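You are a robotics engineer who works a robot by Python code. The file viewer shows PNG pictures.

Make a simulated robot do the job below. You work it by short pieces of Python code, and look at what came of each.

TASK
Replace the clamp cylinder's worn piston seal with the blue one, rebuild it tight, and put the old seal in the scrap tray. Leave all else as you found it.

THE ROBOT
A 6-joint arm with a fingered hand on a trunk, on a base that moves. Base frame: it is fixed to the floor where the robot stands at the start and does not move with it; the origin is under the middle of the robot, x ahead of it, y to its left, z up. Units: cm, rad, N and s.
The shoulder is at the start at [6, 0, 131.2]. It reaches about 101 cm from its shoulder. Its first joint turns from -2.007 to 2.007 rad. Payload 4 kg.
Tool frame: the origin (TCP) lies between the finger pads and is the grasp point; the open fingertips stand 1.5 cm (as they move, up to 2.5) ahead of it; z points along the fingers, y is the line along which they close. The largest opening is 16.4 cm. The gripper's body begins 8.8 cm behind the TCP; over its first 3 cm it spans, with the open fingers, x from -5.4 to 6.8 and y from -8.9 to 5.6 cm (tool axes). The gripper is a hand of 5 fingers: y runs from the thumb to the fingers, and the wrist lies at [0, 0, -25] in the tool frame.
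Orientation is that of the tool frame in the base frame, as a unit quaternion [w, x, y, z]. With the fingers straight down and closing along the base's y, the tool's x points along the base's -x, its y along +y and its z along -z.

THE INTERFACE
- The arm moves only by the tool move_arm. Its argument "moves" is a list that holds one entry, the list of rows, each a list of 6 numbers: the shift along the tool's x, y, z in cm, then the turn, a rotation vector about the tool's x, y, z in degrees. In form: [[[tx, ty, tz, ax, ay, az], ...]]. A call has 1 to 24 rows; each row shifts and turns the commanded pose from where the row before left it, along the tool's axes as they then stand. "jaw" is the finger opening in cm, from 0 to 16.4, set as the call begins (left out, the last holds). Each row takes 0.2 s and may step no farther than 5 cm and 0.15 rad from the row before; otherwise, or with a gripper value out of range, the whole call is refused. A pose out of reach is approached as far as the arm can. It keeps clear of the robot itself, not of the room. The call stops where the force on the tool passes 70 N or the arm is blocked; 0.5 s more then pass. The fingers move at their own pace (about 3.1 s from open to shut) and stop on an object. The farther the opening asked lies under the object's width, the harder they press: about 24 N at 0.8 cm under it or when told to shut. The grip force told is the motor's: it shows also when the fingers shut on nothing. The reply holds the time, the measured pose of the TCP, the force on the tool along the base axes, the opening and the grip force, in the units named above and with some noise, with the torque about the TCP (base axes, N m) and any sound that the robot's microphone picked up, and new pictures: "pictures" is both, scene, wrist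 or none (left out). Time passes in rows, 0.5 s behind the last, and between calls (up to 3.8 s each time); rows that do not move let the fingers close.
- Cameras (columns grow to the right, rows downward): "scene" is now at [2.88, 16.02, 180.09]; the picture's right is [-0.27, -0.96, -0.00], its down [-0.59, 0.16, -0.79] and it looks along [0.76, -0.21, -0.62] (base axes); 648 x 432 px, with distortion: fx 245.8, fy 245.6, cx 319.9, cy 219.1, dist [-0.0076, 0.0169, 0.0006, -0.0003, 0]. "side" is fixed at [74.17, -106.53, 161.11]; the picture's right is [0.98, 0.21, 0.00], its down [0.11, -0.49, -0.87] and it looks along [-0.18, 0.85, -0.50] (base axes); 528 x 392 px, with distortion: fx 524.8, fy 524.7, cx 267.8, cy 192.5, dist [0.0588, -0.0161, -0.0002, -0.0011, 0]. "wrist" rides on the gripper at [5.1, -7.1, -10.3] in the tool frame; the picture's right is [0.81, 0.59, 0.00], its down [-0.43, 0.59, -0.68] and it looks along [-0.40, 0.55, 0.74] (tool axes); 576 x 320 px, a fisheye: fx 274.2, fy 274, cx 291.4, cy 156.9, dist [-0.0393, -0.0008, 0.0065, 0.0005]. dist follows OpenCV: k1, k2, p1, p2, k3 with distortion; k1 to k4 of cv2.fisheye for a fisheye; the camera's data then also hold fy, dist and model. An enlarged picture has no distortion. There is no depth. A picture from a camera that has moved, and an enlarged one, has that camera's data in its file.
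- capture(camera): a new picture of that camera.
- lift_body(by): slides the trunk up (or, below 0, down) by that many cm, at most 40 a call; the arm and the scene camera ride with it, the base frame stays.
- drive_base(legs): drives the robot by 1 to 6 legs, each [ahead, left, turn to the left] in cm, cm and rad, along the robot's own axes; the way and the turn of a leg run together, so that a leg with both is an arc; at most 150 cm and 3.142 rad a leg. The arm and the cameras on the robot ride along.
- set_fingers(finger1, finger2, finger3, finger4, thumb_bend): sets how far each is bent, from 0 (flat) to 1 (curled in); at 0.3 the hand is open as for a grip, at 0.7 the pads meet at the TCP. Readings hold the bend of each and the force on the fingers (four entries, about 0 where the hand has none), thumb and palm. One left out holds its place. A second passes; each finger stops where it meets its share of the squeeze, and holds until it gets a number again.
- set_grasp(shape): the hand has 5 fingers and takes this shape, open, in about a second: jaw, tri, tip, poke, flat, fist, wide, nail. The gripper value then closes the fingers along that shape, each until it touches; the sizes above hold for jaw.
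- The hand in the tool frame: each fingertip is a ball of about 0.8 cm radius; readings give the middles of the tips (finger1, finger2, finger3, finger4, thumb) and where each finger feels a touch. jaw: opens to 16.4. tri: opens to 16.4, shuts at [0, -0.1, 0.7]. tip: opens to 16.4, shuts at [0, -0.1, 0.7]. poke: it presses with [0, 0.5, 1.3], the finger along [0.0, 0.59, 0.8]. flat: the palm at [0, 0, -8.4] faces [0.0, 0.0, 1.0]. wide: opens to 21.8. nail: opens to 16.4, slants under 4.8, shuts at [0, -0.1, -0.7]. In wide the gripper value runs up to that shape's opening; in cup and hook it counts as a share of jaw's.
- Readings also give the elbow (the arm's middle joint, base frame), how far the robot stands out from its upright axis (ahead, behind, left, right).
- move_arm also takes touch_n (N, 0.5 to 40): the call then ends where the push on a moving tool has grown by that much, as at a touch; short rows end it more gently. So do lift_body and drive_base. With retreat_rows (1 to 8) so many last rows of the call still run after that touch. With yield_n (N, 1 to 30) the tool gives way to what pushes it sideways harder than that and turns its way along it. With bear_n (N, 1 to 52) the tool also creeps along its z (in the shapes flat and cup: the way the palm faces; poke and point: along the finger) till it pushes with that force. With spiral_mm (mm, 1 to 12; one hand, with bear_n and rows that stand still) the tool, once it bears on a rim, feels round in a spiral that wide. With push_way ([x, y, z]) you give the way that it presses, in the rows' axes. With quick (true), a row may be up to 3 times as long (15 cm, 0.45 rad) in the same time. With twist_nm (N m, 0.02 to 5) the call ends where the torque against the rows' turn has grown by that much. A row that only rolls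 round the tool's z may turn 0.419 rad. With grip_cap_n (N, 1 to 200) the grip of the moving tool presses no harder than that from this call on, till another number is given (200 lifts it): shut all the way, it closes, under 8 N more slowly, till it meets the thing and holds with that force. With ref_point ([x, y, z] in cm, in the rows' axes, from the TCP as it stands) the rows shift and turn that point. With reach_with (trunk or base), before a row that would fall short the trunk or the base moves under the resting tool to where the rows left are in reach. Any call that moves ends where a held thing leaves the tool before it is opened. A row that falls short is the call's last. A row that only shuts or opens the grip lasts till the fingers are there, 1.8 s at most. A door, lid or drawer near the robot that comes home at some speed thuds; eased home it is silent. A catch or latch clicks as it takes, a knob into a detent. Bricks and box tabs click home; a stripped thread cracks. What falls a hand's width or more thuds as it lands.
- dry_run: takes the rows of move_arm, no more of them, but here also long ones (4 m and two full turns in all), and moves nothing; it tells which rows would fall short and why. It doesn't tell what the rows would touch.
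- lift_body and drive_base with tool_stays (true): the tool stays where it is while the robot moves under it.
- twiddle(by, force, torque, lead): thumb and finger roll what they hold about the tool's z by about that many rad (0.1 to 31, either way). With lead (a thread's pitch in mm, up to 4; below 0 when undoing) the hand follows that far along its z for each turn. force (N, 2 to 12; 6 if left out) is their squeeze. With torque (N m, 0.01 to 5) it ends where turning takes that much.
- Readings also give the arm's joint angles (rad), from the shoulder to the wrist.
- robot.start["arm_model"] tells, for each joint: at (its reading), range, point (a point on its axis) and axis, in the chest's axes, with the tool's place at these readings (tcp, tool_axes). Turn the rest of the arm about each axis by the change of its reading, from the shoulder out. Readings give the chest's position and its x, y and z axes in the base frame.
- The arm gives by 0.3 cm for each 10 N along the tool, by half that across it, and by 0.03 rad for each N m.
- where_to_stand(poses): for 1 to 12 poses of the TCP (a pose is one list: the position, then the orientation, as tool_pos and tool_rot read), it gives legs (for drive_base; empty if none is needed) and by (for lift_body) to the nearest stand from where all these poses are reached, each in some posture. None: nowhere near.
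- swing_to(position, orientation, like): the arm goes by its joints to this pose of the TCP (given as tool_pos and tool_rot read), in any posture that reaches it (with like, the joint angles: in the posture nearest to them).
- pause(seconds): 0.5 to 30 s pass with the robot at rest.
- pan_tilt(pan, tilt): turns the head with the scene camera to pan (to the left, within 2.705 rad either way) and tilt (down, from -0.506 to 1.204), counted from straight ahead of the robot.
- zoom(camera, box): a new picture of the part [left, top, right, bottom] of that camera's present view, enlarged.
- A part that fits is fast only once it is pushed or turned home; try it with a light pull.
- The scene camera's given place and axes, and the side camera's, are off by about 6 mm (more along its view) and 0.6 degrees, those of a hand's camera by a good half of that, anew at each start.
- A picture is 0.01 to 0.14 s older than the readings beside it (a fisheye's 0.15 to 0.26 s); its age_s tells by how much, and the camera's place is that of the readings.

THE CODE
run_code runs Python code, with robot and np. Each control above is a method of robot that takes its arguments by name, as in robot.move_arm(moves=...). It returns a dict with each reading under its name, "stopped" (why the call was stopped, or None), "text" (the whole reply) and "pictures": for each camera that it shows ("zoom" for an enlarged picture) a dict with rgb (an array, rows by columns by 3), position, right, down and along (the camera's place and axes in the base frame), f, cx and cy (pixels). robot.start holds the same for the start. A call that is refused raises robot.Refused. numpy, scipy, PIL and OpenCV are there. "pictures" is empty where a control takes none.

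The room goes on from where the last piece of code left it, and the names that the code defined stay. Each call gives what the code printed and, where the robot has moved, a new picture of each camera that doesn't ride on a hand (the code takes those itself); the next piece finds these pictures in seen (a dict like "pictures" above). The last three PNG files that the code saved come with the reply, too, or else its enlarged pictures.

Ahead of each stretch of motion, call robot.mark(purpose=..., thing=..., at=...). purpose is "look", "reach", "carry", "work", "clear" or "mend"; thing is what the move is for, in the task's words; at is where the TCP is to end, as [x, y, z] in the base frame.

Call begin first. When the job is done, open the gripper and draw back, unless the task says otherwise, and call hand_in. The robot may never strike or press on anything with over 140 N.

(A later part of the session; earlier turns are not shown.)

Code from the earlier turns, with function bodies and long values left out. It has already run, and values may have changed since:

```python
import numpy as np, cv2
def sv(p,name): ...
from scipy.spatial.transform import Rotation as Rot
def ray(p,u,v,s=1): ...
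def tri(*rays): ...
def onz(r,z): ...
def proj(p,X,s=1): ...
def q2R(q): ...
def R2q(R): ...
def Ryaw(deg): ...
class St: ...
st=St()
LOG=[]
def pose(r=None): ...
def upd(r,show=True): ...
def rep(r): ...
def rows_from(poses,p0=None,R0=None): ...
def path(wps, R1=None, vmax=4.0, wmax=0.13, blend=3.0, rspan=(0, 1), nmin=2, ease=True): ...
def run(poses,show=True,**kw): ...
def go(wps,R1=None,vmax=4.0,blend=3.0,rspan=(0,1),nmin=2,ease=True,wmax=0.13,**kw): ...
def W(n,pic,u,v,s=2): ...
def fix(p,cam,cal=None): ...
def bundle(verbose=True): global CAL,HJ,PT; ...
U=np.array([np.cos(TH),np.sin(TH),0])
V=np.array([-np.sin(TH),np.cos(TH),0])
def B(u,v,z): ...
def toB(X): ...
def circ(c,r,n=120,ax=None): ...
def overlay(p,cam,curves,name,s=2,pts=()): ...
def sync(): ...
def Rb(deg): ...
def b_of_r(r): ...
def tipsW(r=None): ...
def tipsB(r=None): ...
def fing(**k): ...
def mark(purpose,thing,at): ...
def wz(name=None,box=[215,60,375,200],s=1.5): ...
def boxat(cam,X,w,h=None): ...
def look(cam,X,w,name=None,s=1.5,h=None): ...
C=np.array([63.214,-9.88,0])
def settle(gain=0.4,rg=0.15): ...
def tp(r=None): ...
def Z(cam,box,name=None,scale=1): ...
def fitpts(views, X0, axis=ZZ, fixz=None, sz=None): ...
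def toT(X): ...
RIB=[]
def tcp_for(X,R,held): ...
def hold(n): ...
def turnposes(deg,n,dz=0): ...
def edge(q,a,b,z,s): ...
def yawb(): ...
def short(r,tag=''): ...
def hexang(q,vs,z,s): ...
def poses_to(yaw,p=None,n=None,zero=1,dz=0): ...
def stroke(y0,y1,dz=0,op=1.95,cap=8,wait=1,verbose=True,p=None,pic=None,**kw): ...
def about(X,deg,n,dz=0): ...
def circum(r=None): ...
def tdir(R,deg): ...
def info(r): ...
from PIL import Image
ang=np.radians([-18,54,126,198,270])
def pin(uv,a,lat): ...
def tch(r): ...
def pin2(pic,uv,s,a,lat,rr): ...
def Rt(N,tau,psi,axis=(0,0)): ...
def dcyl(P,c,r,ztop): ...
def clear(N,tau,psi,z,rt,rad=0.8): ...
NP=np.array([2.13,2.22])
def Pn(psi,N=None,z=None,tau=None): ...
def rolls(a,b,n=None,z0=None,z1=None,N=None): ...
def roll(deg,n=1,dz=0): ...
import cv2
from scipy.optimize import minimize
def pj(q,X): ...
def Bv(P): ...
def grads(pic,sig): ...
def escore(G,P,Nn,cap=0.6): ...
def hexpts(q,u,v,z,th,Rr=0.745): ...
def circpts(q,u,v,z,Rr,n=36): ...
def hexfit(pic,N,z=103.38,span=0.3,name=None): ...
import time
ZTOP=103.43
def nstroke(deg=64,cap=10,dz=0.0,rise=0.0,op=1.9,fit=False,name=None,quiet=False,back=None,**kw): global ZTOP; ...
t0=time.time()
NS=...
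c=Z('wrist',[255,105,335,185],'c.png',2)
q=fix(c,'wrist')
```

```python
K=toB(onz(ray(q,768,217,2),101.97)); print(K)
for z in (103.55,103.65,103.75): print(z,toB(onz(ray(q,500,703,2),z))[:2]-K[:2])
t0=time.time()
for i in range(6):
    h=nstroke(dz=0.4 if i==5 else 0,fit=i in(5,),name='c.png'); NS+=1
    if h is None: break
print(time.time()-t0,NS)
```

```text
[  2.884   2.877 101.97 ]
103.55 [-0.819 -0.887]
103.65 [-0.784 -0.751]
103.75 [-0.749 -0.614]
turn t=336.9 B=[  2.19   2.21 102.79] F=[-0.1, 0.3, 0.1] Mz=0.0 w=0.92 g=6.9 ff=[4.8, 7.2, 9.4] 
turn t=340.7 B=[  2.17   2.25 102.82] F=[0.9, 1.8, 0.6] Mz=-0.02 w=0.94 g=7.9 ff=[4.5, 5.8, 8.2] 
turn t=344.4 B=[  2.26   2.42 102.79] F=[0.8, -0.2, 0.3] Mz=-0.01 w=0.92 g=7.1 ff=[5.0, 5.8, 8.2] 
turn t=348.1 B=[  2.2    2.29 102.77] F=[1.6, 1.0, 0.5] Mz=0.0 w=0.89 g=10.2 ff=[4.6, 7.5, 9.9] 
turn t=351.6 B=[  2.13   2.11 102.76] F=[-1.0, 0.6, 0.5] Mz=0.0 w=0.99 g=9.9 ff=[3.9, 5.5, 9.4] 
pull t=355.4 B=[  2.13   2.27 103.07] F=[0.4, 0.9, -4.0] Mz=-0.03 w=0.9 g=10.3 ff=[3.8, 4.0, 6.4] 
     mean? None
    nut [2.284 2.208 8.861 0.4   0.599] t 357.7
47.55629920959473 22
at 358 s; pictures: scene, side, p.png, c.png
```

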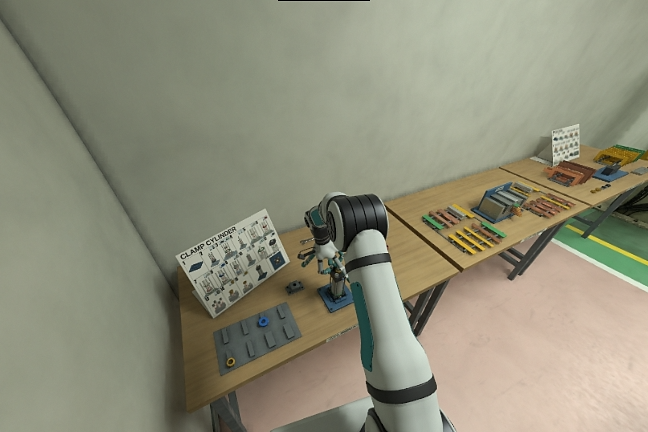

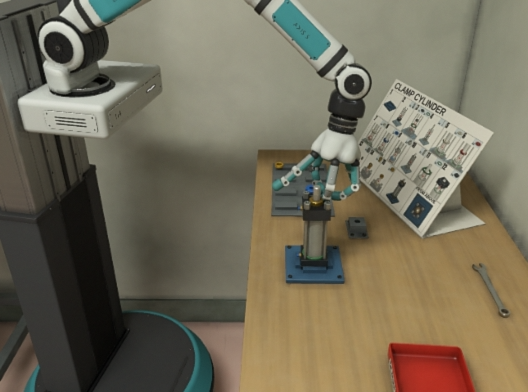

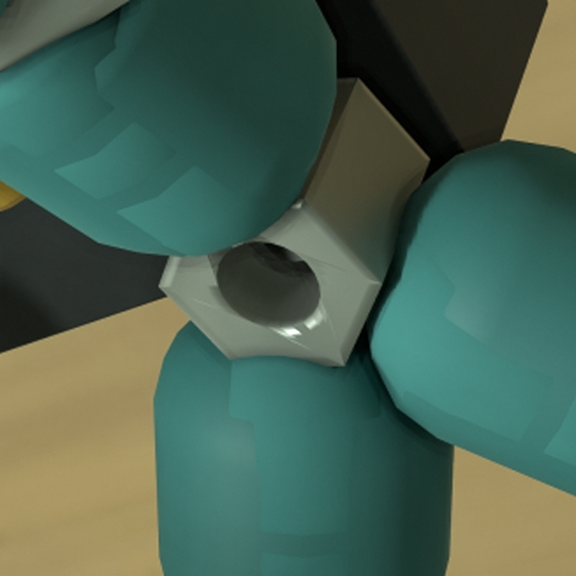

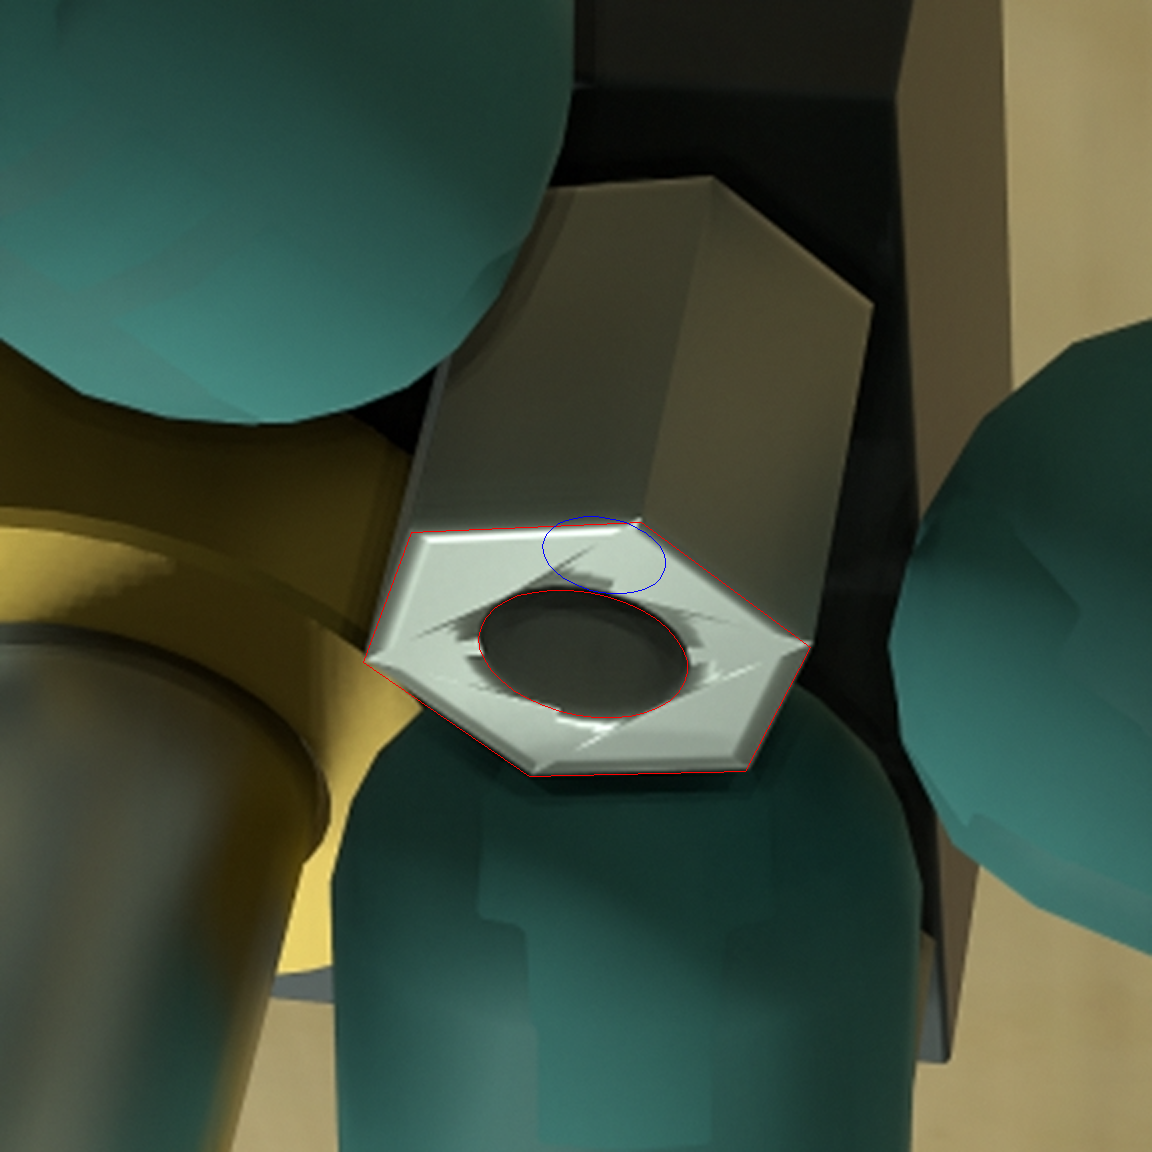

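```python
def tipoff(R,k,Rc): return R@np.array([Rc*np.cos(ang[k]),Rc*np.sin(ang[k]),-0.75])
def clearp(p,R,N,rt,rad=0.78,nbz=(103.38,103.38)):
    out=[]; sN=np.sign(N)*2.155; ax=np.array(N)-sN
    for k in (1,2,4):
        er=np.array([np.cos(ang[k]),np.sin(ang[k]),0]); ez=np.array([0,0,1.])
        J=[(rt,-0.75),(rt+2.0,-0.95),(rt*0.6+4.8,-3.57)]
        P=np.array([toB(p+R@(er*(a[0]+t*(b[0]-a[0]))+ez*(a[1]+t*(b[1]-a[1])))) for a,b in zip(J[:-1],J[1:]) for t in np.linspace(0,1,9)])
        out.append([min(dcyl(P,ax+(-sN[0],sN[1]),0.75,nbz[0]).min(),dcyl(P,ax+(sN[0],-sN[1]),0.75,nbz[1]).min())-rad,dcyl(P,ax,0.8,106.07).min()-rad,dcyl(P,ax,1.5,102.96).min()-rad,dcyl(P,N,0.7,110).min()-rad])
    return np.array(out)
def swipe_pose(N,R,k,off,z,L=1.28,Rc=1.75):
    d=R@np.array([np.cos(ang[k]),np.sin(ang[k]),0]); b0=np.arctan2(d@V,d@U)+np.radians(off)
    T=B(N[0]+L*np.cos(b0),N[1]+L*np.sin(b0),0); p=T-tipoff(R,k,Rc); p[2]=z; return p
N=np.array([2.17,2.2]); R=Rt((1,1),15,-117)
for k,offs in ((4,(-60,-45,-20,0,20,45,60)),(1,(-60,-45,-20,0,16)),(2,(-16,0,20,45,60))):
    for o in offs:
        p=swipe_pose(N,R,k,o,102.75); c_=clearp(p,R,N,1.75)
        print(k,o,toB(p).round(2)[:2],'min nb,rod,bush',c_[:,:3].min(0).round(2),'nut',c_[:,3].round(2))
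print(st.r['fingertips'],toB(st.cp))
```

```text
4 -60 [3.52 2.53] min nb,rod,bush [1.91 2.44 1.83] nut [ 1.78  1.06 -0.2 ]
4 -45 [3.2  2.48] min nb,rod,bush [1.64 2.23 1.62] nut [ 1.45  0.79 -0.2 ]
4 -20 [2.72 2.2 ] min nb,rod,bush [1.13 1.78 1.19] nut [ 0.93  0.57 -0.2 ]
4 0 [2.44 1.85] min nb,rod,bush [0.71 1.35 0.79] nut [ 0.63  0.66 -0.2 ]
4 20 [2.31 1.42] min nb,rod,bush [0.36 0.91 0.4 ] nut [ 0.53  0.96 -0.2 ]
4 45 [2.36 0.87] min nb,rod,bush [0.15 0.42 0.05] nut [ 0.75  1.48 -0.2 ]
4 60 [2.5  0.57] min nb,rod,bush [ 0.19  0.23 -0.05] nut [ 1.02  1.82 -0.2 ]
1 -60 [1.13 0.82] min nb,rod,bush [-0.38  0.16 -0.08] nut [-0.2   1.32  1.01]
1 -45 [1.36 1.05] min nb,rod,bush [-0.26  0.37  0.02] nut [-0.2   1.08  0.75]
1 -20 [1.59 1.56] min nb,rod,bush [0.07 0.88 0.38] nut [-0.2   0.6   0.53]
1 0 [1.61 2.  ] min nb,rod,bush [0.3  1.01 0.49] nut [-0.2   0.17  0.63]
1 16 [1.51 2.34] min nb,rod,bush [0.43 1.01 0.5 ] nut [-0.2  -0.18  0.86]
2 -16 [1.48 2.36] min nb,rod,bush [0.42 0.99 0.48] nut [-0.22 -0.2   0.89]
2 0 [1.82 2.47] min nb,rod,bush [0.71 1.35 0.79] nut [ 0.14 -0.2   0.66]
2 20 [2.17 2.75] min nb,rod,bush [1.13 1.78 1.19] nut [ 0.57 -0.2   0.57]
2 45 [2.45 3.23] min nb,rod,bush [1.64 2.23 1.62] nut [ 1.05 -0.2   0.79]
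2 60 [2.5  3.55] min nb,rod,bush [1.91 2.44 1.83] nut [ 1.29 -0.2   1.06]
[[11.22, -3.69, -1.04], [1.02, 1.43, -0.75], [-0.99, 1.52, -0.78], [-10.9, -3.54, -0.69], [-0.08, -1.85, -0.82]] [  2.13    2.22  102.802]
at 358 s; pictures: none, as the robot has not moved
```

```python
HS=2.93; NO=2.165
def segpts(q,A,Bq,n=14):
    t=np.linspace(0.02,0.98,n)[:,None]; P=pj(q,Bv(A+t*(Bq-A))); e=P[-1]-P[0]; return P,np.tile(np.array([-e[1],e[0]])/np.linalg.norm(e),(n,1))
def headpts(q,x,zt=101.97,zb=99.4):
    c_,s_=np.cos(x[2]*0.3),np.sin(x[2]*0.3); M=np.array([[c_,-s_],[s_,c_]])
    K=[np.array(x[:2])+M@(np.array(k)*HS) for k in ((1,1),(-1,1),(-1,-1),(1,-1))]; cam=toB(q['position']); P=[];Nn=[]
    for i in range(4):
        a,b=K[i],K[(i+1)%4]; nrm=(a+b)/2-x[:2]; vis=(cam[:2]-(a+b)/2)@nrm>0
        segs=[(np.r_[a,zt],np.r_[b,zt],28)]
        if vis: segs+=[(np.r_[a,zb],np.r_[b,zb],20),(np.r_[a,zb],np.r_[a,zt],12),(np.r_[b,zb],np.r_[b,zt],12)]
        for A,Bq,n in segs:
            p_,n_=segpts(q,A,Bq,n); P.append(p_); Nn.append(n_)
    return np.vstack(P),np.vstack(Nn),K
def nm(f,x0,step):
    x0=np.array(x0,float); return minimize(f,x0,method='Nelder-Mead',options=dict(initial_simplex=np.vstack([x0,x0+step*np.eye(len(x0))]),xatol=2e-3,fatol=1e-5))
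def headfit(pic,ax0=(0,0),span=0.4):
    q=fix(pic,pic['cam']); G=grads(pic,2.5); S=[]
    for du in np.arange(-span,span+.01,0.05):
        for dv in np.arange(-span,span+.01,0.05):
            x=np.array([ax0[0]+du,ax0[1]+dv,0.02]); P,Nn,_=headpts(q,x); S.append((escore(G,P,Nn,0.2),*x))
    S.sort(reverse=True); G=grads(pic,1.3)
    res=[nm(lambda x:-escore(G,*headpts(q,x)[:2],0.3),s[1:],0.04) for s in S[:4]]; o=min(res,key=lambda o:o.fun)
    return o.x,-o.fun
def gauge(sg,zr=(103.3,104.9),name=None,box=[225,60,365,200]):
    pic=Z('wrist',box,None,1); q=fix(pic,'wrist'); x,sc=headfit(pic); yaw=x[2]*0.3
    M=np.array([[np.cos(yaw),-np.sin(yaw)],[np.sin(yaw),np.cos(yaw)]]); n0=x[:2]+M@(np.array(sg)*NO)
    def f(y,G,cap):
        P,Nn,_=hexpts(q,n0[0]+y[2],n0[1]+y[3],y[0],y[1]*100); P2,N2,_=circpts(q,n0[0]+y[2],n0[1]+y[3],y[0],0.335,18)
        return -escore(G,np.vstack([P,P2]),np.vstack([Nn,N2]),cap)
    G=grads(pic,2.0); S=sorted((f((z,th/100,0,0),G,0.4),z,th/100) for z in np.arange(zr[0],zr[1],0.03) for th in range(-30,30,6))
    G=grads(pic,1.1); w=np.array([0,0,1.]); cam=toB(q['position'])[:2]-n0; side=np.array([-cam[1],cam[0]])/np.linalg.norm(cam)
    res=[nm(lambda y:f((y[0],y[1],*(side*y[2])),G,0.7),(s[1],s[2],0),0.03) for s in S[:4]]; o=min(res,key=lambda o:o.fun); z,th,e=o.x
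    if name:
        im=cv2.resize(pic['rgb'],None,fx=1.5,fy=1.5,interpolation=cv2.INTER_CUBIC); n1=n0+side*e
        for p_ in headpts(q,x)[0]: cv2.circle(im,tuple(np.round(p_*1.5+0.25).astype(int).tolist()),1,(0,255,255),-1)
        for Vv in (hexpts(q,*n1,z,th*100)[2],circpts(q,*n1,z,0.335)[2]): cv2.polylines(im,[np.round(Vv*1.5+0.25).astype(np.int32)],False,(255,0,0),1)
        Image.fromarray(im).save(name)
    th=(th*100-np.degrees(yaw)+30)%60-30
    print(f'   gauge: axis {x[:2].round(2)} yaw {np.degrees(yaw):.1f} ({sc:.2f}) nut {n0.round(2)} top {z:.3f} hex {th:.0f} side {e:.2f} ({-o.fun:.2f})')
    return n0,z,th
t0=time.time(); g=gauge((1,1),name='a.png'); print(time.time()-t0)
```

```text
gauge: axis [0.11 0.08] yaw -1.4 (0.15) nut [2.33 2.19] top 103.714 hex 10 side 0.06 (0.70)
2.2398147583007812
at 358 s; pictures: a.png
```

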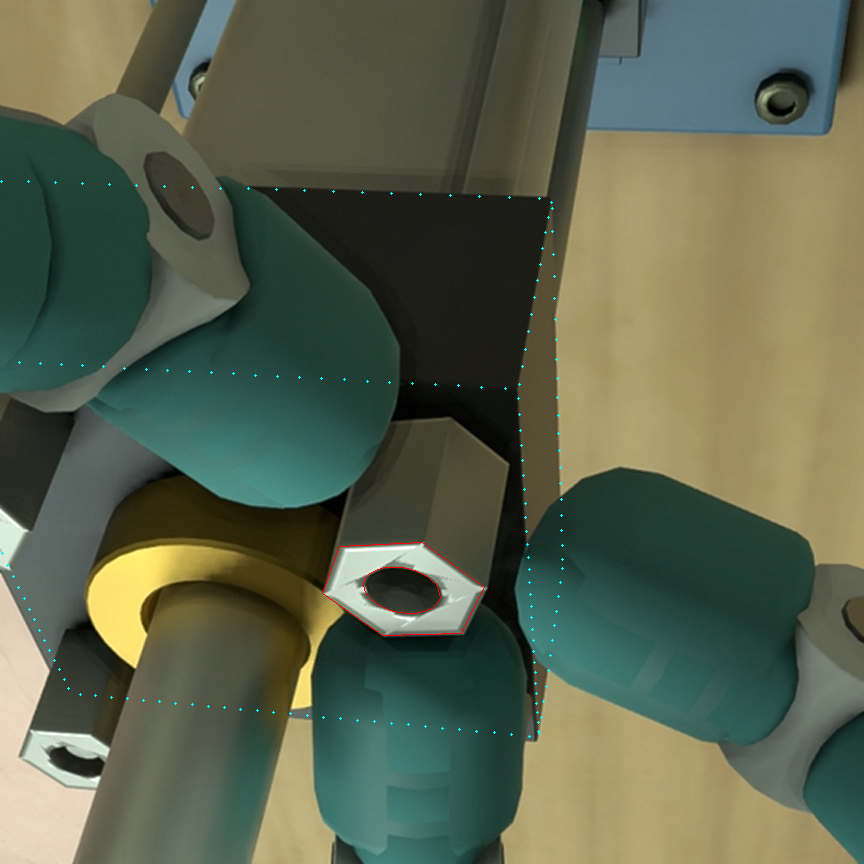

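```python
def swipe_cycle(N,R,z,L=1.28,Rc=1.75,ccw=True,seq=None):
    seq=seq or [(4,-52),(4,-26),(4,0),(4,28),(1,-18),(1,14),(2,8),(2,30),(2,52)]
    P=[swipe_pose(N,R,k,o,z,L,Rc) for k,o in seq]
    P.append((P[-1]+P[0])/2)
    return P if ccw else P[::-1]
N=np.array([2.22,2.17]); R=Rt((1,1),15,-117); ctr=B(N[0]-0.05,N[1]-0.05,102.8)
cyc=swipe_cycle(N,R,102.8)
print([toB(p).round(2)[:2].tolist() for p in cyc])
ps_=roll(33,2)
ps_+=[(p,R) for p in [cyc[-1]*0.6+ctr*0.4]+cyc+cyc[:-1]+[cyc[-1]*0.6+ctr*0.4,ctr]]
ps_[1]=(ps_[1][0],R)
print(len(ps_),np.degrees(Rot.from_matrix(R@st.cR.T).magnitude()))
mark('work','nut of the clamp cylinder',ctr)
r=run(ps_,show=False); short(r); print(r['text'].split('\n')[0:1],r['stopped'])
g=gauge((1,1),name='a.png')
```

```text
[[3.4, 2.48], [2.87, 2.26], [2.49, 1.82], [2.35, 1.22], [1.65, 1.57], [1.57, 2.27], [2.02, 2.54], [2.36, 2.89], [2.53, 3.35], [2.97, 2.92]]
24 32.999999999999986
 t=362.8 B=[  2.1    1.96 102.77] F=[0.6, 0.1, -0.8] Mz=-0.02 w=1.91 g=0.0 ff=[0.0, 0.0, 0.0] 
['time_s: 362.8'] None
   gauge: axis [ 0.03 -0.17] yaw 0.1 (0.11) nut [2.19 2.  ] top 103.745 hex 10 side 0.04 (0.69)
at 363 s; pictures: scene, side, a.png
```

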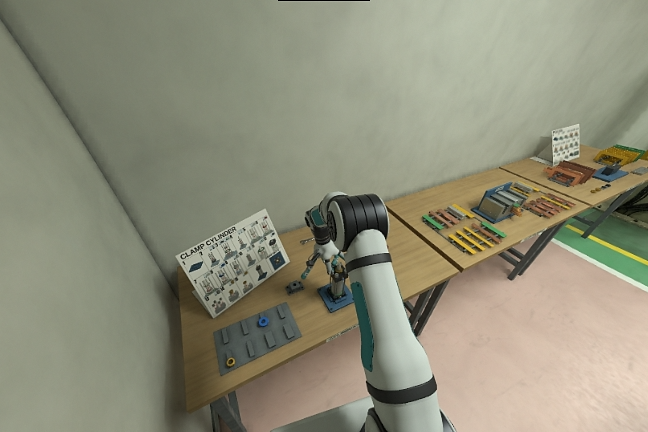

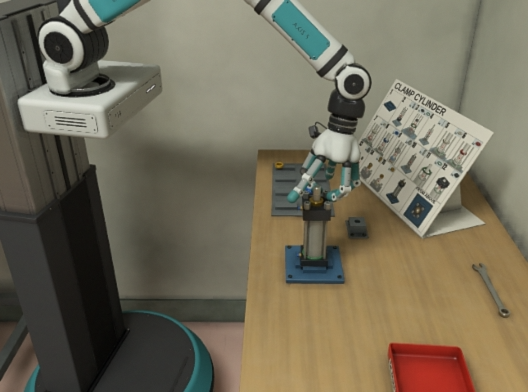

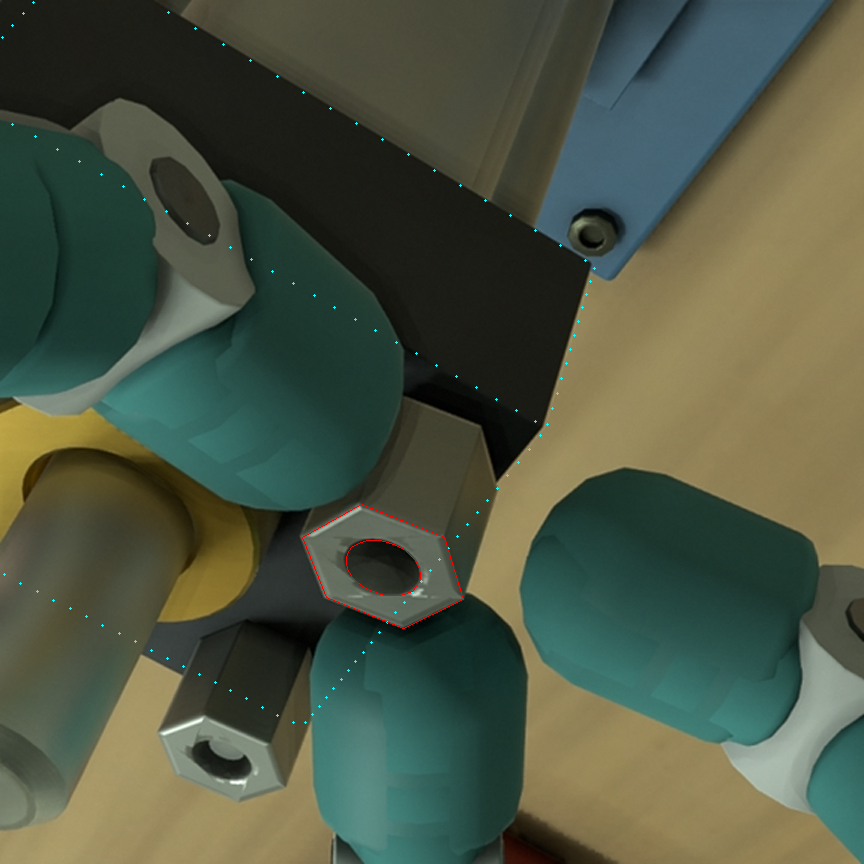

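```python
def rl_(p0,R0,d,z=0): return (p0+[0,0,z],R0@Rot.from_euler('z',-d,degrees=True).as_matrix())
def turn(deg,cap=10,pull=0,jaw=0,**kw):
    sg=np.sign(deg); p0,R0=st.cp.copy(),st.cR.copy()
    ps_=[rl_(p0,R0,sg*0.6),rl_(p0,R0,sg*1.5)]+[rl_(p0,R0,sg*1.5+(deg-sg*1.5)*k/3) for k in (1,2,3)]
    if pull: ps_+=[rl_(p0,R0,deg,pull)]
    return run(ps_,jaw=jaw,grip_cap_n=cap,show=False,**kw)
def back(deg,dz=0,op=1.9,nw=3,shift=(0,0)):
    sg=np.sign(deg); p0,R0=st.cp.copy(),st.cR.copy(); sh=shift[0]*U+shift[1]*V
    ps_=[rl_(p0,R0,sg*0.5*(k+1)) for k in range(nw-1)]+[rl_(p0+sh,R0,sg*0.5*nw,dz)]
    ps_+=[rl_(p0+sh,R0,sg*0.5*nw+(deg-sg*0.5*nw)*k/3,dz) for k in (1,2,3)]
    return run(ps_,jaw=op,show=False)
def bad(r,gripped):
    f=np.array(r['force'])
    if r['stopped']: return True
    if gripped: return np.hypot(f[0],f[1])>4.2 or r['grip_width']<0.55 or abs(f[2])>8
    return max(r['finger forces'])>1.5 or np.linalg.norm(f)>3
def strokes(n,deg=70,rise=0.0175,cap=10,pull_last=0.0,verbose=False):
    M=[];F=[]
    for i in range(n):
        pl=pull_last if i==n-1 else 0
        r=turn(deg,cap,pl); M.append(r['moment'][2]); F.append(r['force'])
        if verbose or pl: short(r,'pull' if pl else 'turn')
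        if bad(r,True): short(r,f'!! turn {i}'); tch(r); return 'bad'
        if pl and r['force'][2]>-1.3: print('FREE?'); return 'free'
        r=back(-deg,dz=rise*np.sign(deg)-pl)
        if bad(r,False): short(r,f'!! back {i}'); tch(r); return 'bad'
    print(f' {n} strokes, t={r["time_s"]} Mz mean {np.mean(M):.3f} F mean {np.mean(F,0).round(1)} z {st.cp[2]:.2f}'); return 'ok'
NP=np.array([2.13,2.15]); ZG=102.88
ps_=[Pn(-117,z=ZG)]+rolls(-117,-153,z0=ZG)
r=run(ps_,show=False); short(r)
t0=time.time()
s=strokes(6,verbose=True); g=gauge((1,1))
if s=='ok': s=strokes(12,pull_last=0.4); g=gauge((1,1),name='a.png') if s=='ok' else None
print(time.time()-t0)
```

```text
t=363.9 B=[  2.12   2.15 102.97] F=[0.0, 0.2, 0.3] Mz=-0.01 w=1.91 g=0.0 ff=[0.1, 0.0, 0.0] 
turn t=365.4 B=[  2.14   2.19 102.96] F=[-1.2, 0.1, 0.5] Mz=0.02 w=0.9 g=10.3 ff=[4.1, 6.0, 10.1] 
turn t=368.6 B=[  2.17   2.16 102.92] F=[1.1, 2.8, 0.5] Mz=-0.02 w=1.05 g=9.5 ff=[5.6, 5.2, 7.5] 
turn t=372.3 B=[  2.17   2.19 102.91] F=[0.3, 2.0, 1.7] Mz=0.0 w=1.04 g=7.3 ff=[3.6, 4.3, 6.2] 
turn t=375.7 B=[  2.18   2.05 102.91] F=[0.6, 1.6, 0.5] Mz=-0.02 w=1.01 g=10.5 ff=[6.3, 5.6, 8.3] 
turn t=379.0 B=[  2.18   2.04 102.93] F=[1.5, 1.3, 0.1] Mz=-0.02 w=1.15 g=10.2 ff=[5.6, 5.2, 6.8] 
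turn t=382.3 B=[  2.24   2.2  102.97] F=[1.0, 2.0, 0.2] Mz=0.01 w=1.02 g=9.4 ff=[6.0, 5.9, 7.9] 
 6 strokes, t=384.0 Mz mean -0.005 F mean [0.5 1.6 0.6] z 102.98
   gauge: axis [-0.04  0.  ] yaw -1.8 (0.14) nut [2.19 2.1 ] top 103.825 hex 18 side 0.08 (0.70)
pull t=421.7 B=[  2.26   2.06 103.62] F=[0.7, 0.8, 0.1] Mz=-0.01 w=0.99 g=10.2 ff=[5.0, 5.1, 7.5] 
FREE?
133.5642158985138
at 422 s; pictures: scene, side, 513_zoom.png
```

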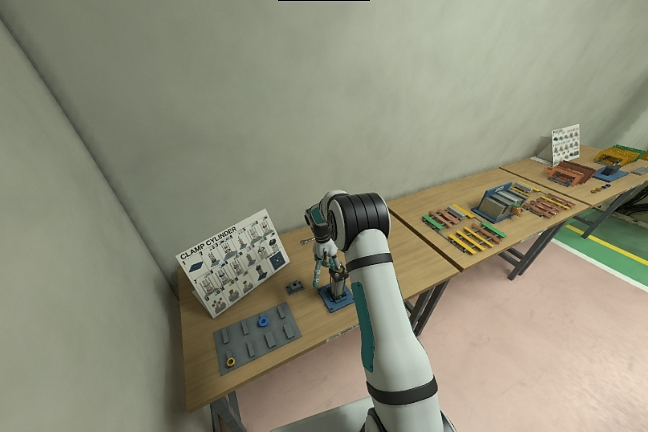

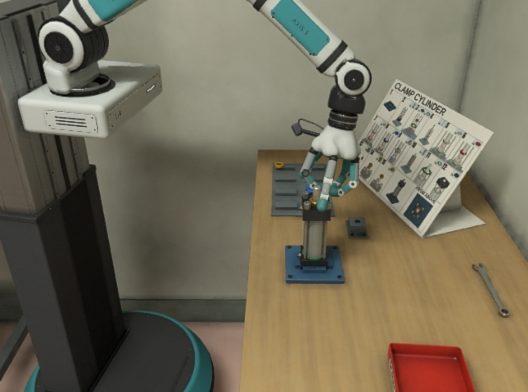

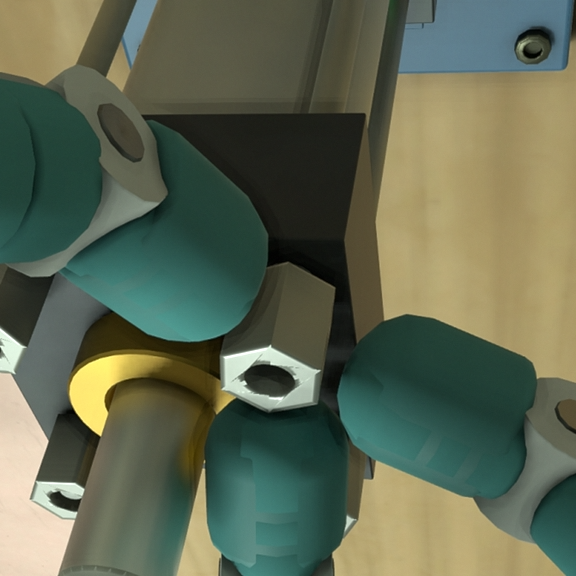

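```python
for r in LOG[-40:]:
    p,R=pose(r); hs=[l for l in r['text'].split('\n') if l.startswith('heard')]
    if r['grasp_force']>3 or hs: print(r['time_s'],toB(p).round(2),r['force'],r['moment'][2],r['grip_width'],hs)
g=gauge((1,1),name='a.png'); b=look('side',B(2,2,103),22,'b.png',1.5); c=look('scene',B(2,2,103),14,'c.png',1.5)
```

```text
355.4 [  2.13   2.27 103.07] [0.4, 0.9, -4.0] -0.03 0.9 []
365.4 [  2.14   2.19 102.96] [-1.2, 0.1, 0.5] 0.02 0.9 []
368.6 [  2.17   2.16 102.92] [1.1, 2.8, 0.5] -0.02 1.05 []
372.3 [  2.17   2.19 102.91] [0.3, 2.0, 1.7] 0.0 1.04 []
375.7 [  2.18   2.05 102.91] [0.6, 1.6, 0.5] -0.02 1.01 []
379.0 [  2.18   2.04 102.93] [1.5, 1.3, 0.1] -0.02 1.15 []
382.3 [  2.24   2.2  102.97] [1.0, 2.0, 0.2] 0.01 1.02 []
385.6 [  2.22   2.09 102.98] [1.8, 2.5, -0.2] -0.03 0.92 []
388.7 [  2.16   2.23 102.89] [1.3, 2.4, 0.3] -0.02 1.06 []
392.1 [  2.     2.12 103.01] [1.7, 2.1, -0.3] 0.01 0.97 []
395.4 [  2.2    2.21 103.03] [1.5, 2.2, -0.1] 0.02 1.07 []
398.7 [  2.26   2.24 103.07] [0.9, 2.2, 0.6] -0.01 0.96 []
402.0 [  2.23   2.21 103.09] [0.5, 2.1, -0.5] 0.02 1.07 []
405.2 [  2.24   2.22 103.08] [0.5, 0.4, 0.5] -0.03 1.02 []
408.5 [  2.23   2.21 103.08] [0.3, -0.1, -0.9] 0.08 1.07 []
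411.8 [  2.23   2.22 103.12] [0.8, 0.7, 0.5] 0.02 1.01 []
415.0 [  2.23   2.24 103.12] [-1.2, 1.2, 0.5] -0.04 0.97 []
418.2 [  2.32   2.06 103.31] [-2.0, 2.6, 1.9] 0.0 0.95 []
421.7 [  2.26   2.06 103.62] [0.7, 0.8, 0.1] -0.01 0.99 []
   gauge: axis [ 0.11 -0.04] yaw 0.3 (0.11) nut [2.26 2.13] top 104.181 hex 15 side 0.06 (0.35)
at 422 s; pictures: a.png, b.png, c.png
```

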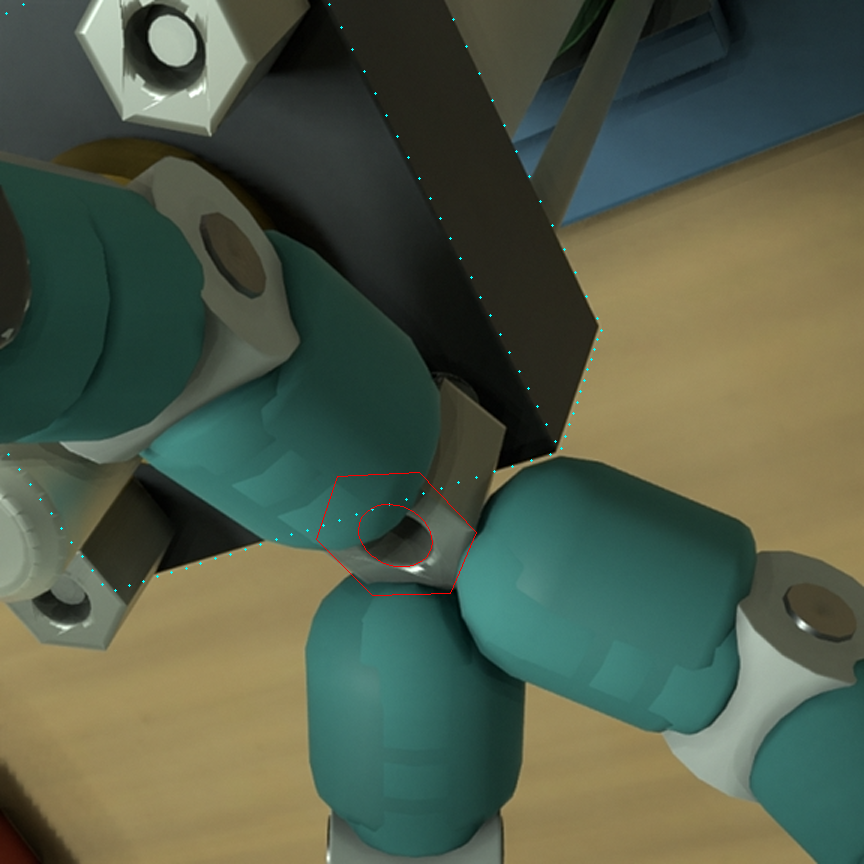

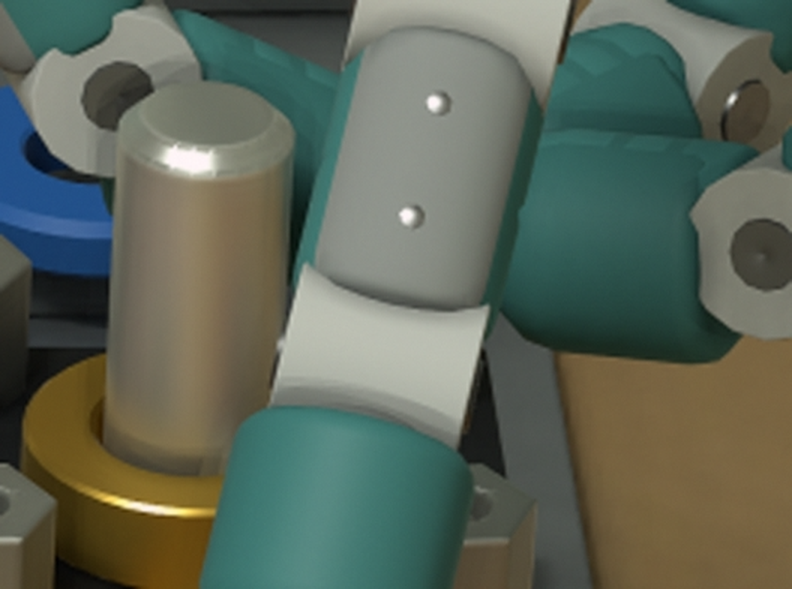

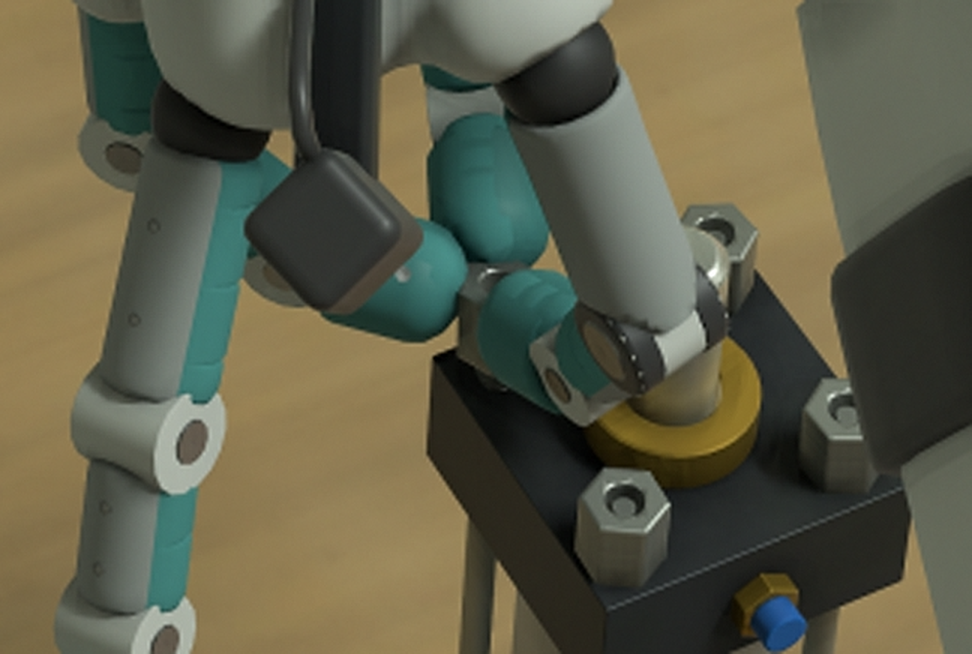

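```python
print([np.round(toB(x),2).tolist() if np.ndim(x)==1 else np.round(x,2).tolist() for x in RIB] if not isinstance(RIB,dict) else RIB)
MCP=np.array([4.6,-8.95]); L1,L2,L3=5.42,3.45,1.97
def chain_tip(r,z,slant):
    # distal link slant (deg from the hand axis, + = pointing inward)
    s=np.radians(slant); D=np.array([r+L3*np.sin(s),z-L3*np.cos(s)]); d=D-MCP; n=np.linalg.norm(d)
    if n>=L1+L2-1e-3: P=MCP+d*L1/n
    else:
        a=(L1**2-L2**2+n*n)/(2*n); h=np.sqrt(max(L1**2-a*a,0)); e=d/n; P=MCP+a*e+h*np.array([e[1],-e[0]])
    return [MCP,P,D,np.array([r,z])]
def chain(kind,r=None):
    if kind=='out': e=np.array([11.65,-0.9])-MCP; e/=np.linalg.norm(e); return [MCP,MCP+e*L1,MCP+e*(L1+L2),np.array([11.65,-0.9])]
    if kind=='nail': return chain_tip(r,-0.75,84)
    return chain_tip(r,0.7,np.interp(r,[1,5,9],[55,28,-5]))
def handpts(p,R,fs):
    # fs: five chains; returns bench points and radii
    P=[];rad=[];lab=[]
    for k,J in enumerate(fs):
        er=np.array([np.cos(ang[k]),np.sin(ang[k]),0])
        for a,b in zip(J[:-1],J[1:]):
            for t in np.linspace(0,1,7):
                x=a+t*(b-a); P.append(er*x[0]+[0,0,x[1]]); rad.append(0.82); lab.append('f%d'%(k+1))
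    for a in np.linspace(0,2*np.pi,10,endpoint=False):
        for rr_ in (0,2.2,4.2): P.append([rr_*np.cos(a),rr_*np.sin(a),-9.8]); rad.append(1.4); lab.append('palm')
    P.append([5.5,-7.6,-11.2]); rad.append(2.0); lab.append('cam')
    for z in (-14,-18,-22,-26): P.append([0,0,z]); rad.append(5.0); lab.append('wrist')
    W=p+np.array(P)@R.T; d=W-np.array([C[0],C[1],0])
    return np.c_[d@U,d@V,W[:,2]],np.array(rad),lab
def dbox(P,c,h,ztop):
    d=np.abs(P[:,:2]-c)-h; hh=np.where((d>0).any(1),np.linalg.norm(np.maximum(d,0),axis=1),d.max(1)); v=P[:,2]-ztop
    return np.where((hh>0)&(v>0),np.hypot(hh,v),np.maximum(hh,v))
def dboard(P):
    a=np.array([13.9,50.8]); b=np.array([28.9,11.2]); e=(b-a)/np.linalg.norm(b-a); n=np.array([-e[1],e[0]]); n=n*np.sign(n[0])
    s=(P[:,:2]-a)@e; t=(P[:,:2]-a)@n; h=P[:,2]-84.9; out=np.maximum(np.maximum(-s,s-np.linalg.norm(b-a)),0)
    dd=np.maximum(-(t*np.sin(1.05)-h*np.cos(1.05)),h-30)
    return np.where(out>0,np.hypot(out,np.maximum(dd,0)),dd)
OB={'bench':lambda P:P[:,2]-84.9,'mat':lambda P:dbox(P,(-1.5,36.3),(9.5,15.5),85.07),'plate':lambda P:dbox(P,(0,0),(6.5,6.5),86.4),'nest':lambda P:dbox(P,(0,0),(4.0,4.0),87.4),
    'holder':lambda P:dbox(P,(12,14.95),(2.1,2.1),87.4),'holderfoot':lambda P:dbox(P,(12,14.95),(2.1,3.7),85.8),'board':dboard,
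    'blue':lambda P:dcyl(P,(1.5,32.6),1.9,87.05),'wiper':lambda P:dcyl(P,(-7.88,47.38),1.3,87.05),
    'head':lambda P:dbox(P,(0,0),(2.95,2.95),101.97),'rod':lambda P:dcyl(P,(0,0),0.8,106.07),'bush':lambda P:dcyl(P,(0,0),1.5,102.96)}
for j,v in enumerate((25,32.5,40,47.55)):
    OB['ribF%d'%j]=lambda P,v=v:dbox(P,(3.0,v),(3,0.75),86.2); OB['ribN%d'%j]=lambda P,v=v,j=j:dbox(P,(-5.95,v),(3,1.25 if j<2 else 0.75),86.2)
for s_ in ((1,1),(-1,1),(-1,-1),(1,-1)):
    OB['stud%+d%+d'%s_]=lambda P,s_=s_:dcyl(P,np.array(s_)*2.16,0.3,103.22)
    if s_!=(1,1): OB['nut%+d%+d'%s_]=lambda P,s_=s_:dcyl(P,np.array(s_)*2.16,0.75,103.38)
def check(poses,fs,skip=(),top=4,lim=1.5):
    best={}
    for i,(p,R) in enumerate(poses):
        P,rad,lab=handpts(p,R,fs[i] if isinstance(fs[0][0],list) else fs)
        for n,f in OB.items():
            if n in skip: continue
            d=f(P)-rad; j=int(np.argmin(d))
            if n not in best or d[j]<best[n][0]: best[n]=(round(float(d[j]),2),lab[j],i)
    out=sorted(best.items(),key=lambda x:x[1][0]); print('  clear:',[(n,*v) for n,v in out[:top] if v[0]<lim] or f'> {lim}'); return out[0][1][0]
def FN(r): return [chain('out'),chain('nail',r),chain('nail',r),chain('out'),chain('nail',r)]
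print(np.round(chain('nail',1.19),2))
held=toT(B(2.26,2.13,104.18-1.41)); print('nut bottom in tool',held)
for u in (4.7,1.3):
    pp=B(u,25,86.2)-st.cR@held; check([(pp,st.cR)],FN(1.25)); check([(pp,st.cR)],FN(1.9))
```

```text
[[2.83, 24.86, 86.25], [2.75, 32.33, 86.25], [2.8, 39.79, 86.25], [2.81, 47.24, 86.25], [-6.12, 24.85, 86.25], [-6.09, 32.32, 86.25], [-6.13, 39.79, 86.25], [-6.14, 47.23, 86.25]]
[[ 4.6  -8.95]
 [ 5.38 -3.59]
 [ 3.15 -0.96]
 [ 1.19 -0.75]]
nut bottom in tool [0.198 0.178 0.81 ]
  clear: [('blue', 0.28, 'f1', 0), ('ribF0', 0.43, 'f2', 0), ('mat', 1.0, 'f1', 0), ('bench', 1.17, 'f1', 0)]
  clear: [('blue', 0.28, 'f1', 0), ('ribF0', 0.42, 'f2', 0), ('mat', 1.0, 'f1', 0), ('bench', 1.17, 'f1', 0)]
  clear: [('ribF0', 0.43, 'f2', 0), ('mat', 1.0, 'f1', 0), ('ribN1', 1.09, 'f1', 0), ('bench', 1.17, 'f1', 0)]
  clear: [('ribF0', 0.41, 'f2', 0), ('mat', 1.0, 'f1', 0), ('ribN1', 1.09, 'f1', 0), ('bench', 1.17, 'f1', 0)]
at 422 s; pictures: none, as the robot has not moved
```

```python
tgt=B(1.3,25.0,86.25)-st.cR@held
p0=st.cp.copy()
mark('carry','first nut',tgt)
r=run([(p0+[0,0,z],st.cR) for z in (0.25,0.6,1.0,1.5)],show=False); short(r); tch(r)
if not bad(r,True):
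    ps_=path([st.cp+[0,0,1.0],B(2.0,9,106),tgt+[0,0,6],tgt+[0,0,1.2]],vmax=3.0,blend=[1,6,4])
    check(ps_,FN(1.25))
    r=run(ps_,show=False); short(r); tch(r)
    c=wz('c.png',box=[205,60,385,220]); b=look('side',B(1.3,25,87),40,'b.png',1.5)
```

```text
t=422.9 B=[  2.25   2.06 105.  ] F=[-0.5, -0.5, 0.6] Mz=-0.01 w=0.99 g=10.1 ff=[4.7, 5.1, 7.6] 
      |2: F4.7 r1.19 l0.07 z-0.76 (in0.49 lat0.18 dn0.57) |3: F5.1 r1.36 l0.07 z-0.80 (in0.58 lat0.10 dn0.38) |5: F7.6 r1.21 l-0.03 z-0.85 (in0.51 lat-0.23 dn0.57)
  clear: [('rod', 0.29, 'f4', 4)]
 t=426.1 B=[ 1.3  25.09 88.33] F=[0.3, -0.3, 0.9] Mz=-0.03 w=0.99 g=6.6 ff=[3.6, 3.5, 5.7] 
      |1: F0.8 r9.54 l-0.05 z0.48 (in-0.18 lat0.21 dn0.65) |2: F3.6 r1.19 l0.07 z-0.76 (in0.49 lat0.30 dn0.58) |3: F3.5 r1.36 l0.07 z-0.80 (in0.56 lat0.07 dn0.44) |5: F5.7 r1.21 l-0.03 z-0.85 (in0.45 lat-0.18 dn0.61)
at 426 s; pictures: scene, side, c.png, b.png
```

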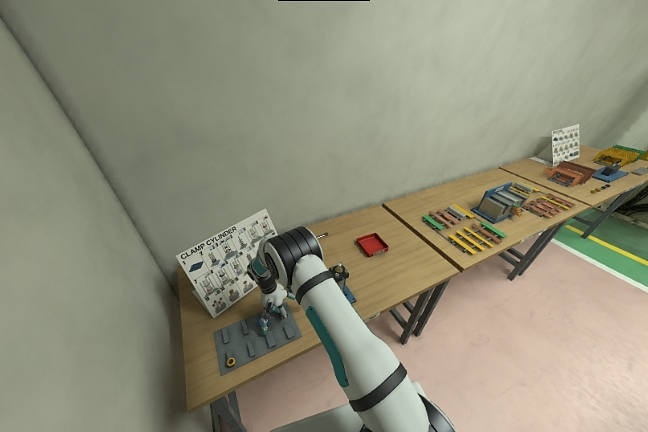

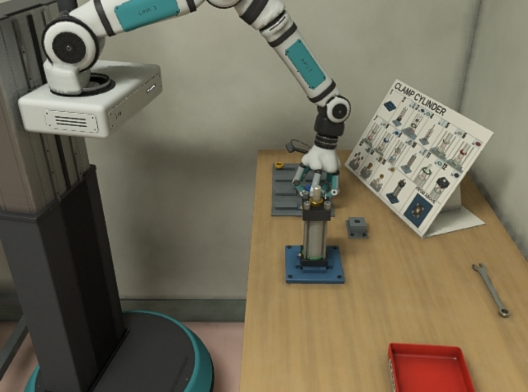

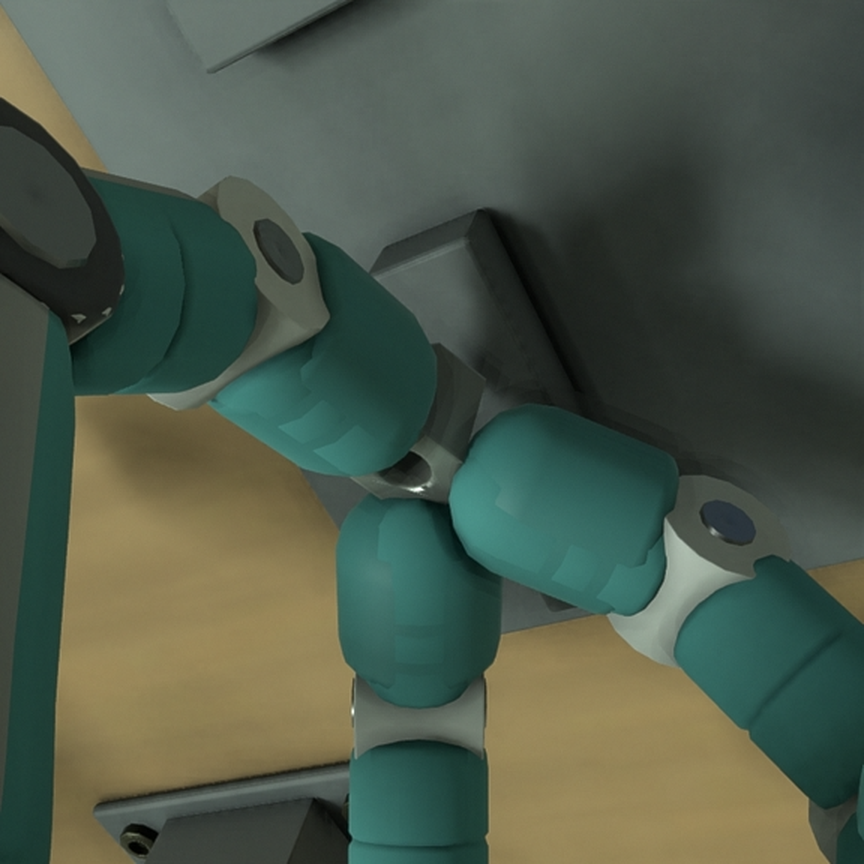

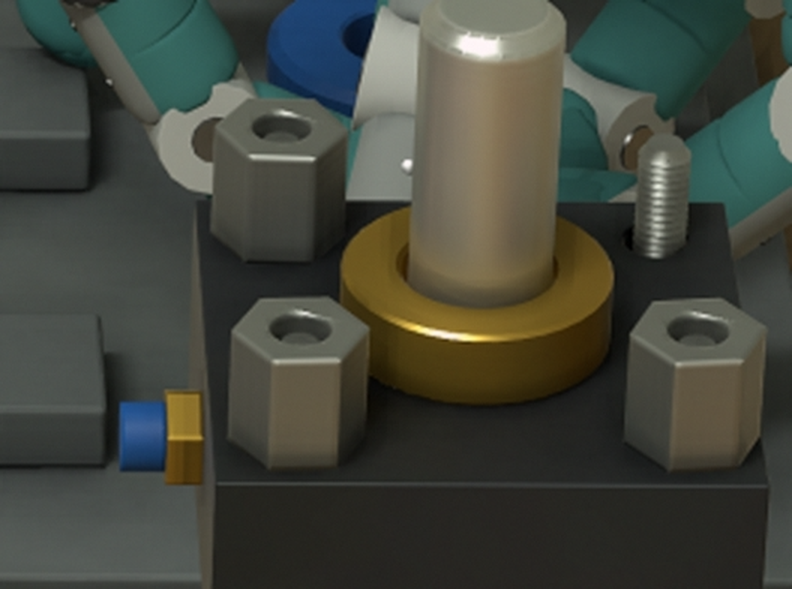

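```python
q=fix(c,'wrist')
print([toB(onz(ray(q,*a,1.5),86.25)).round(2) for a in [(376,279),(466,238),(545,385),(213,70)]])
print('nut top',toB(onz(ray(q,405,468,1.5),88.33+0.56)).round(2), 'tips',tipsB().round(2)[[0,3]])
def FN2(r,rs=9.3): return [chain('tip',rs),chain('nail',r),chain('nail',r),chain('tip',rs),chain('nail',r)]
d=st.cR@np.array([np.cos(ang[0]),np.sin(ang[0]),0]); d[2]=0; d/=np.linalg.norm(d)
R2=Rot.from_rotvec(np.radians(10)*np.cross(d,[0,0,1])).as_matrix()@st.cR
tgt=B(1.3,25.0,86.25+0.1)-R2@held
check([(tgt,R2)],FN2(1.25)); check([(tgt,R2)],FN(1.9)); print(toB(tgt))
```

```text
[array([-0.02, 24.53, 86.25]), array([-0.09, 25.88, 86.25]), array([ 2.14, 25.94, 86.25]), array([-3.12, 23.99, 86.25])]
nut top [ 1.3  25.05 88.89] tips [[-2.96 33.54 87.03]
 [-0.4  15.86 89.84]]
  clear: [('ribN1', 0.29, 'f1', 0), ('ribF0', 0.58, 'f3', 0), ('mat', 1.41, 'f1', 0), ('bench', 1.47, 'f4', 0)]
  clear: [('ribF0', 0.52, 'f3', 0), ('mat', 1.39, 'f3', 0)]
[ 1.365 24.804 87.177]
at 426 s; pictures: none, as the robot has not moved
```

```python
tgt=B(1.35,25.15,86.25+0.1)-R2@held
r=run(path([tgt+[0,0,0.45]],R2,ease=False),show=False); short(r); tch(r)
r=run([(tgt+[0,0,z],R2) for z in (0.25,0.05,-0.15,-0.35)],touch_n=1.8,show=False); short(r); tch(r)
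c=wz('c.png',box=[205,60,385,220])
```

```text
t=426.8 B=[ 1.37 25.05 87.68] F=[-0.5, 0.1, 0.9] Mz=-0.02 w=0.99 g=6.9 ff=[3.6, 3.6, 5.6] 
      |2: F3.6 r1.19 l0.07 z-0.76 (in0.52 lat0.31 dn0.56) |3: F3.6 r1.36 l0.07 z-0.80 (in0.51 lat-0.07 dn0.43) |5: F5.6 r1.21 l-0.03 z-0.85 (in0.47 lat-0.16 dn0.55)
 t=428.0 B=[ 1.49 24.97 87.36] F=[-0.2, -0.1, 0.0] Mz=-0.03 w=0.99 g=8.9 ff=[3.8, 5.1, 6.8] stopped in row 3: the force on the tool changed by as much as was asked; the commanded pose now lies on the row's line, as far along as the tool got
      |2: F3.8 r1.15 l-0.10 z-0.91 (in0.59 lat0.41 dn0.63) |3: F5.1 r1.36 l0.07 z-0.80 (in0.54 lat0.18 dn0.50) |5: F6.8 r1.21 l-0.03 z-0.85 (in0.51 lat-0.12 dn0.51)
at 428 s; pictures: scene, side, c.png
```

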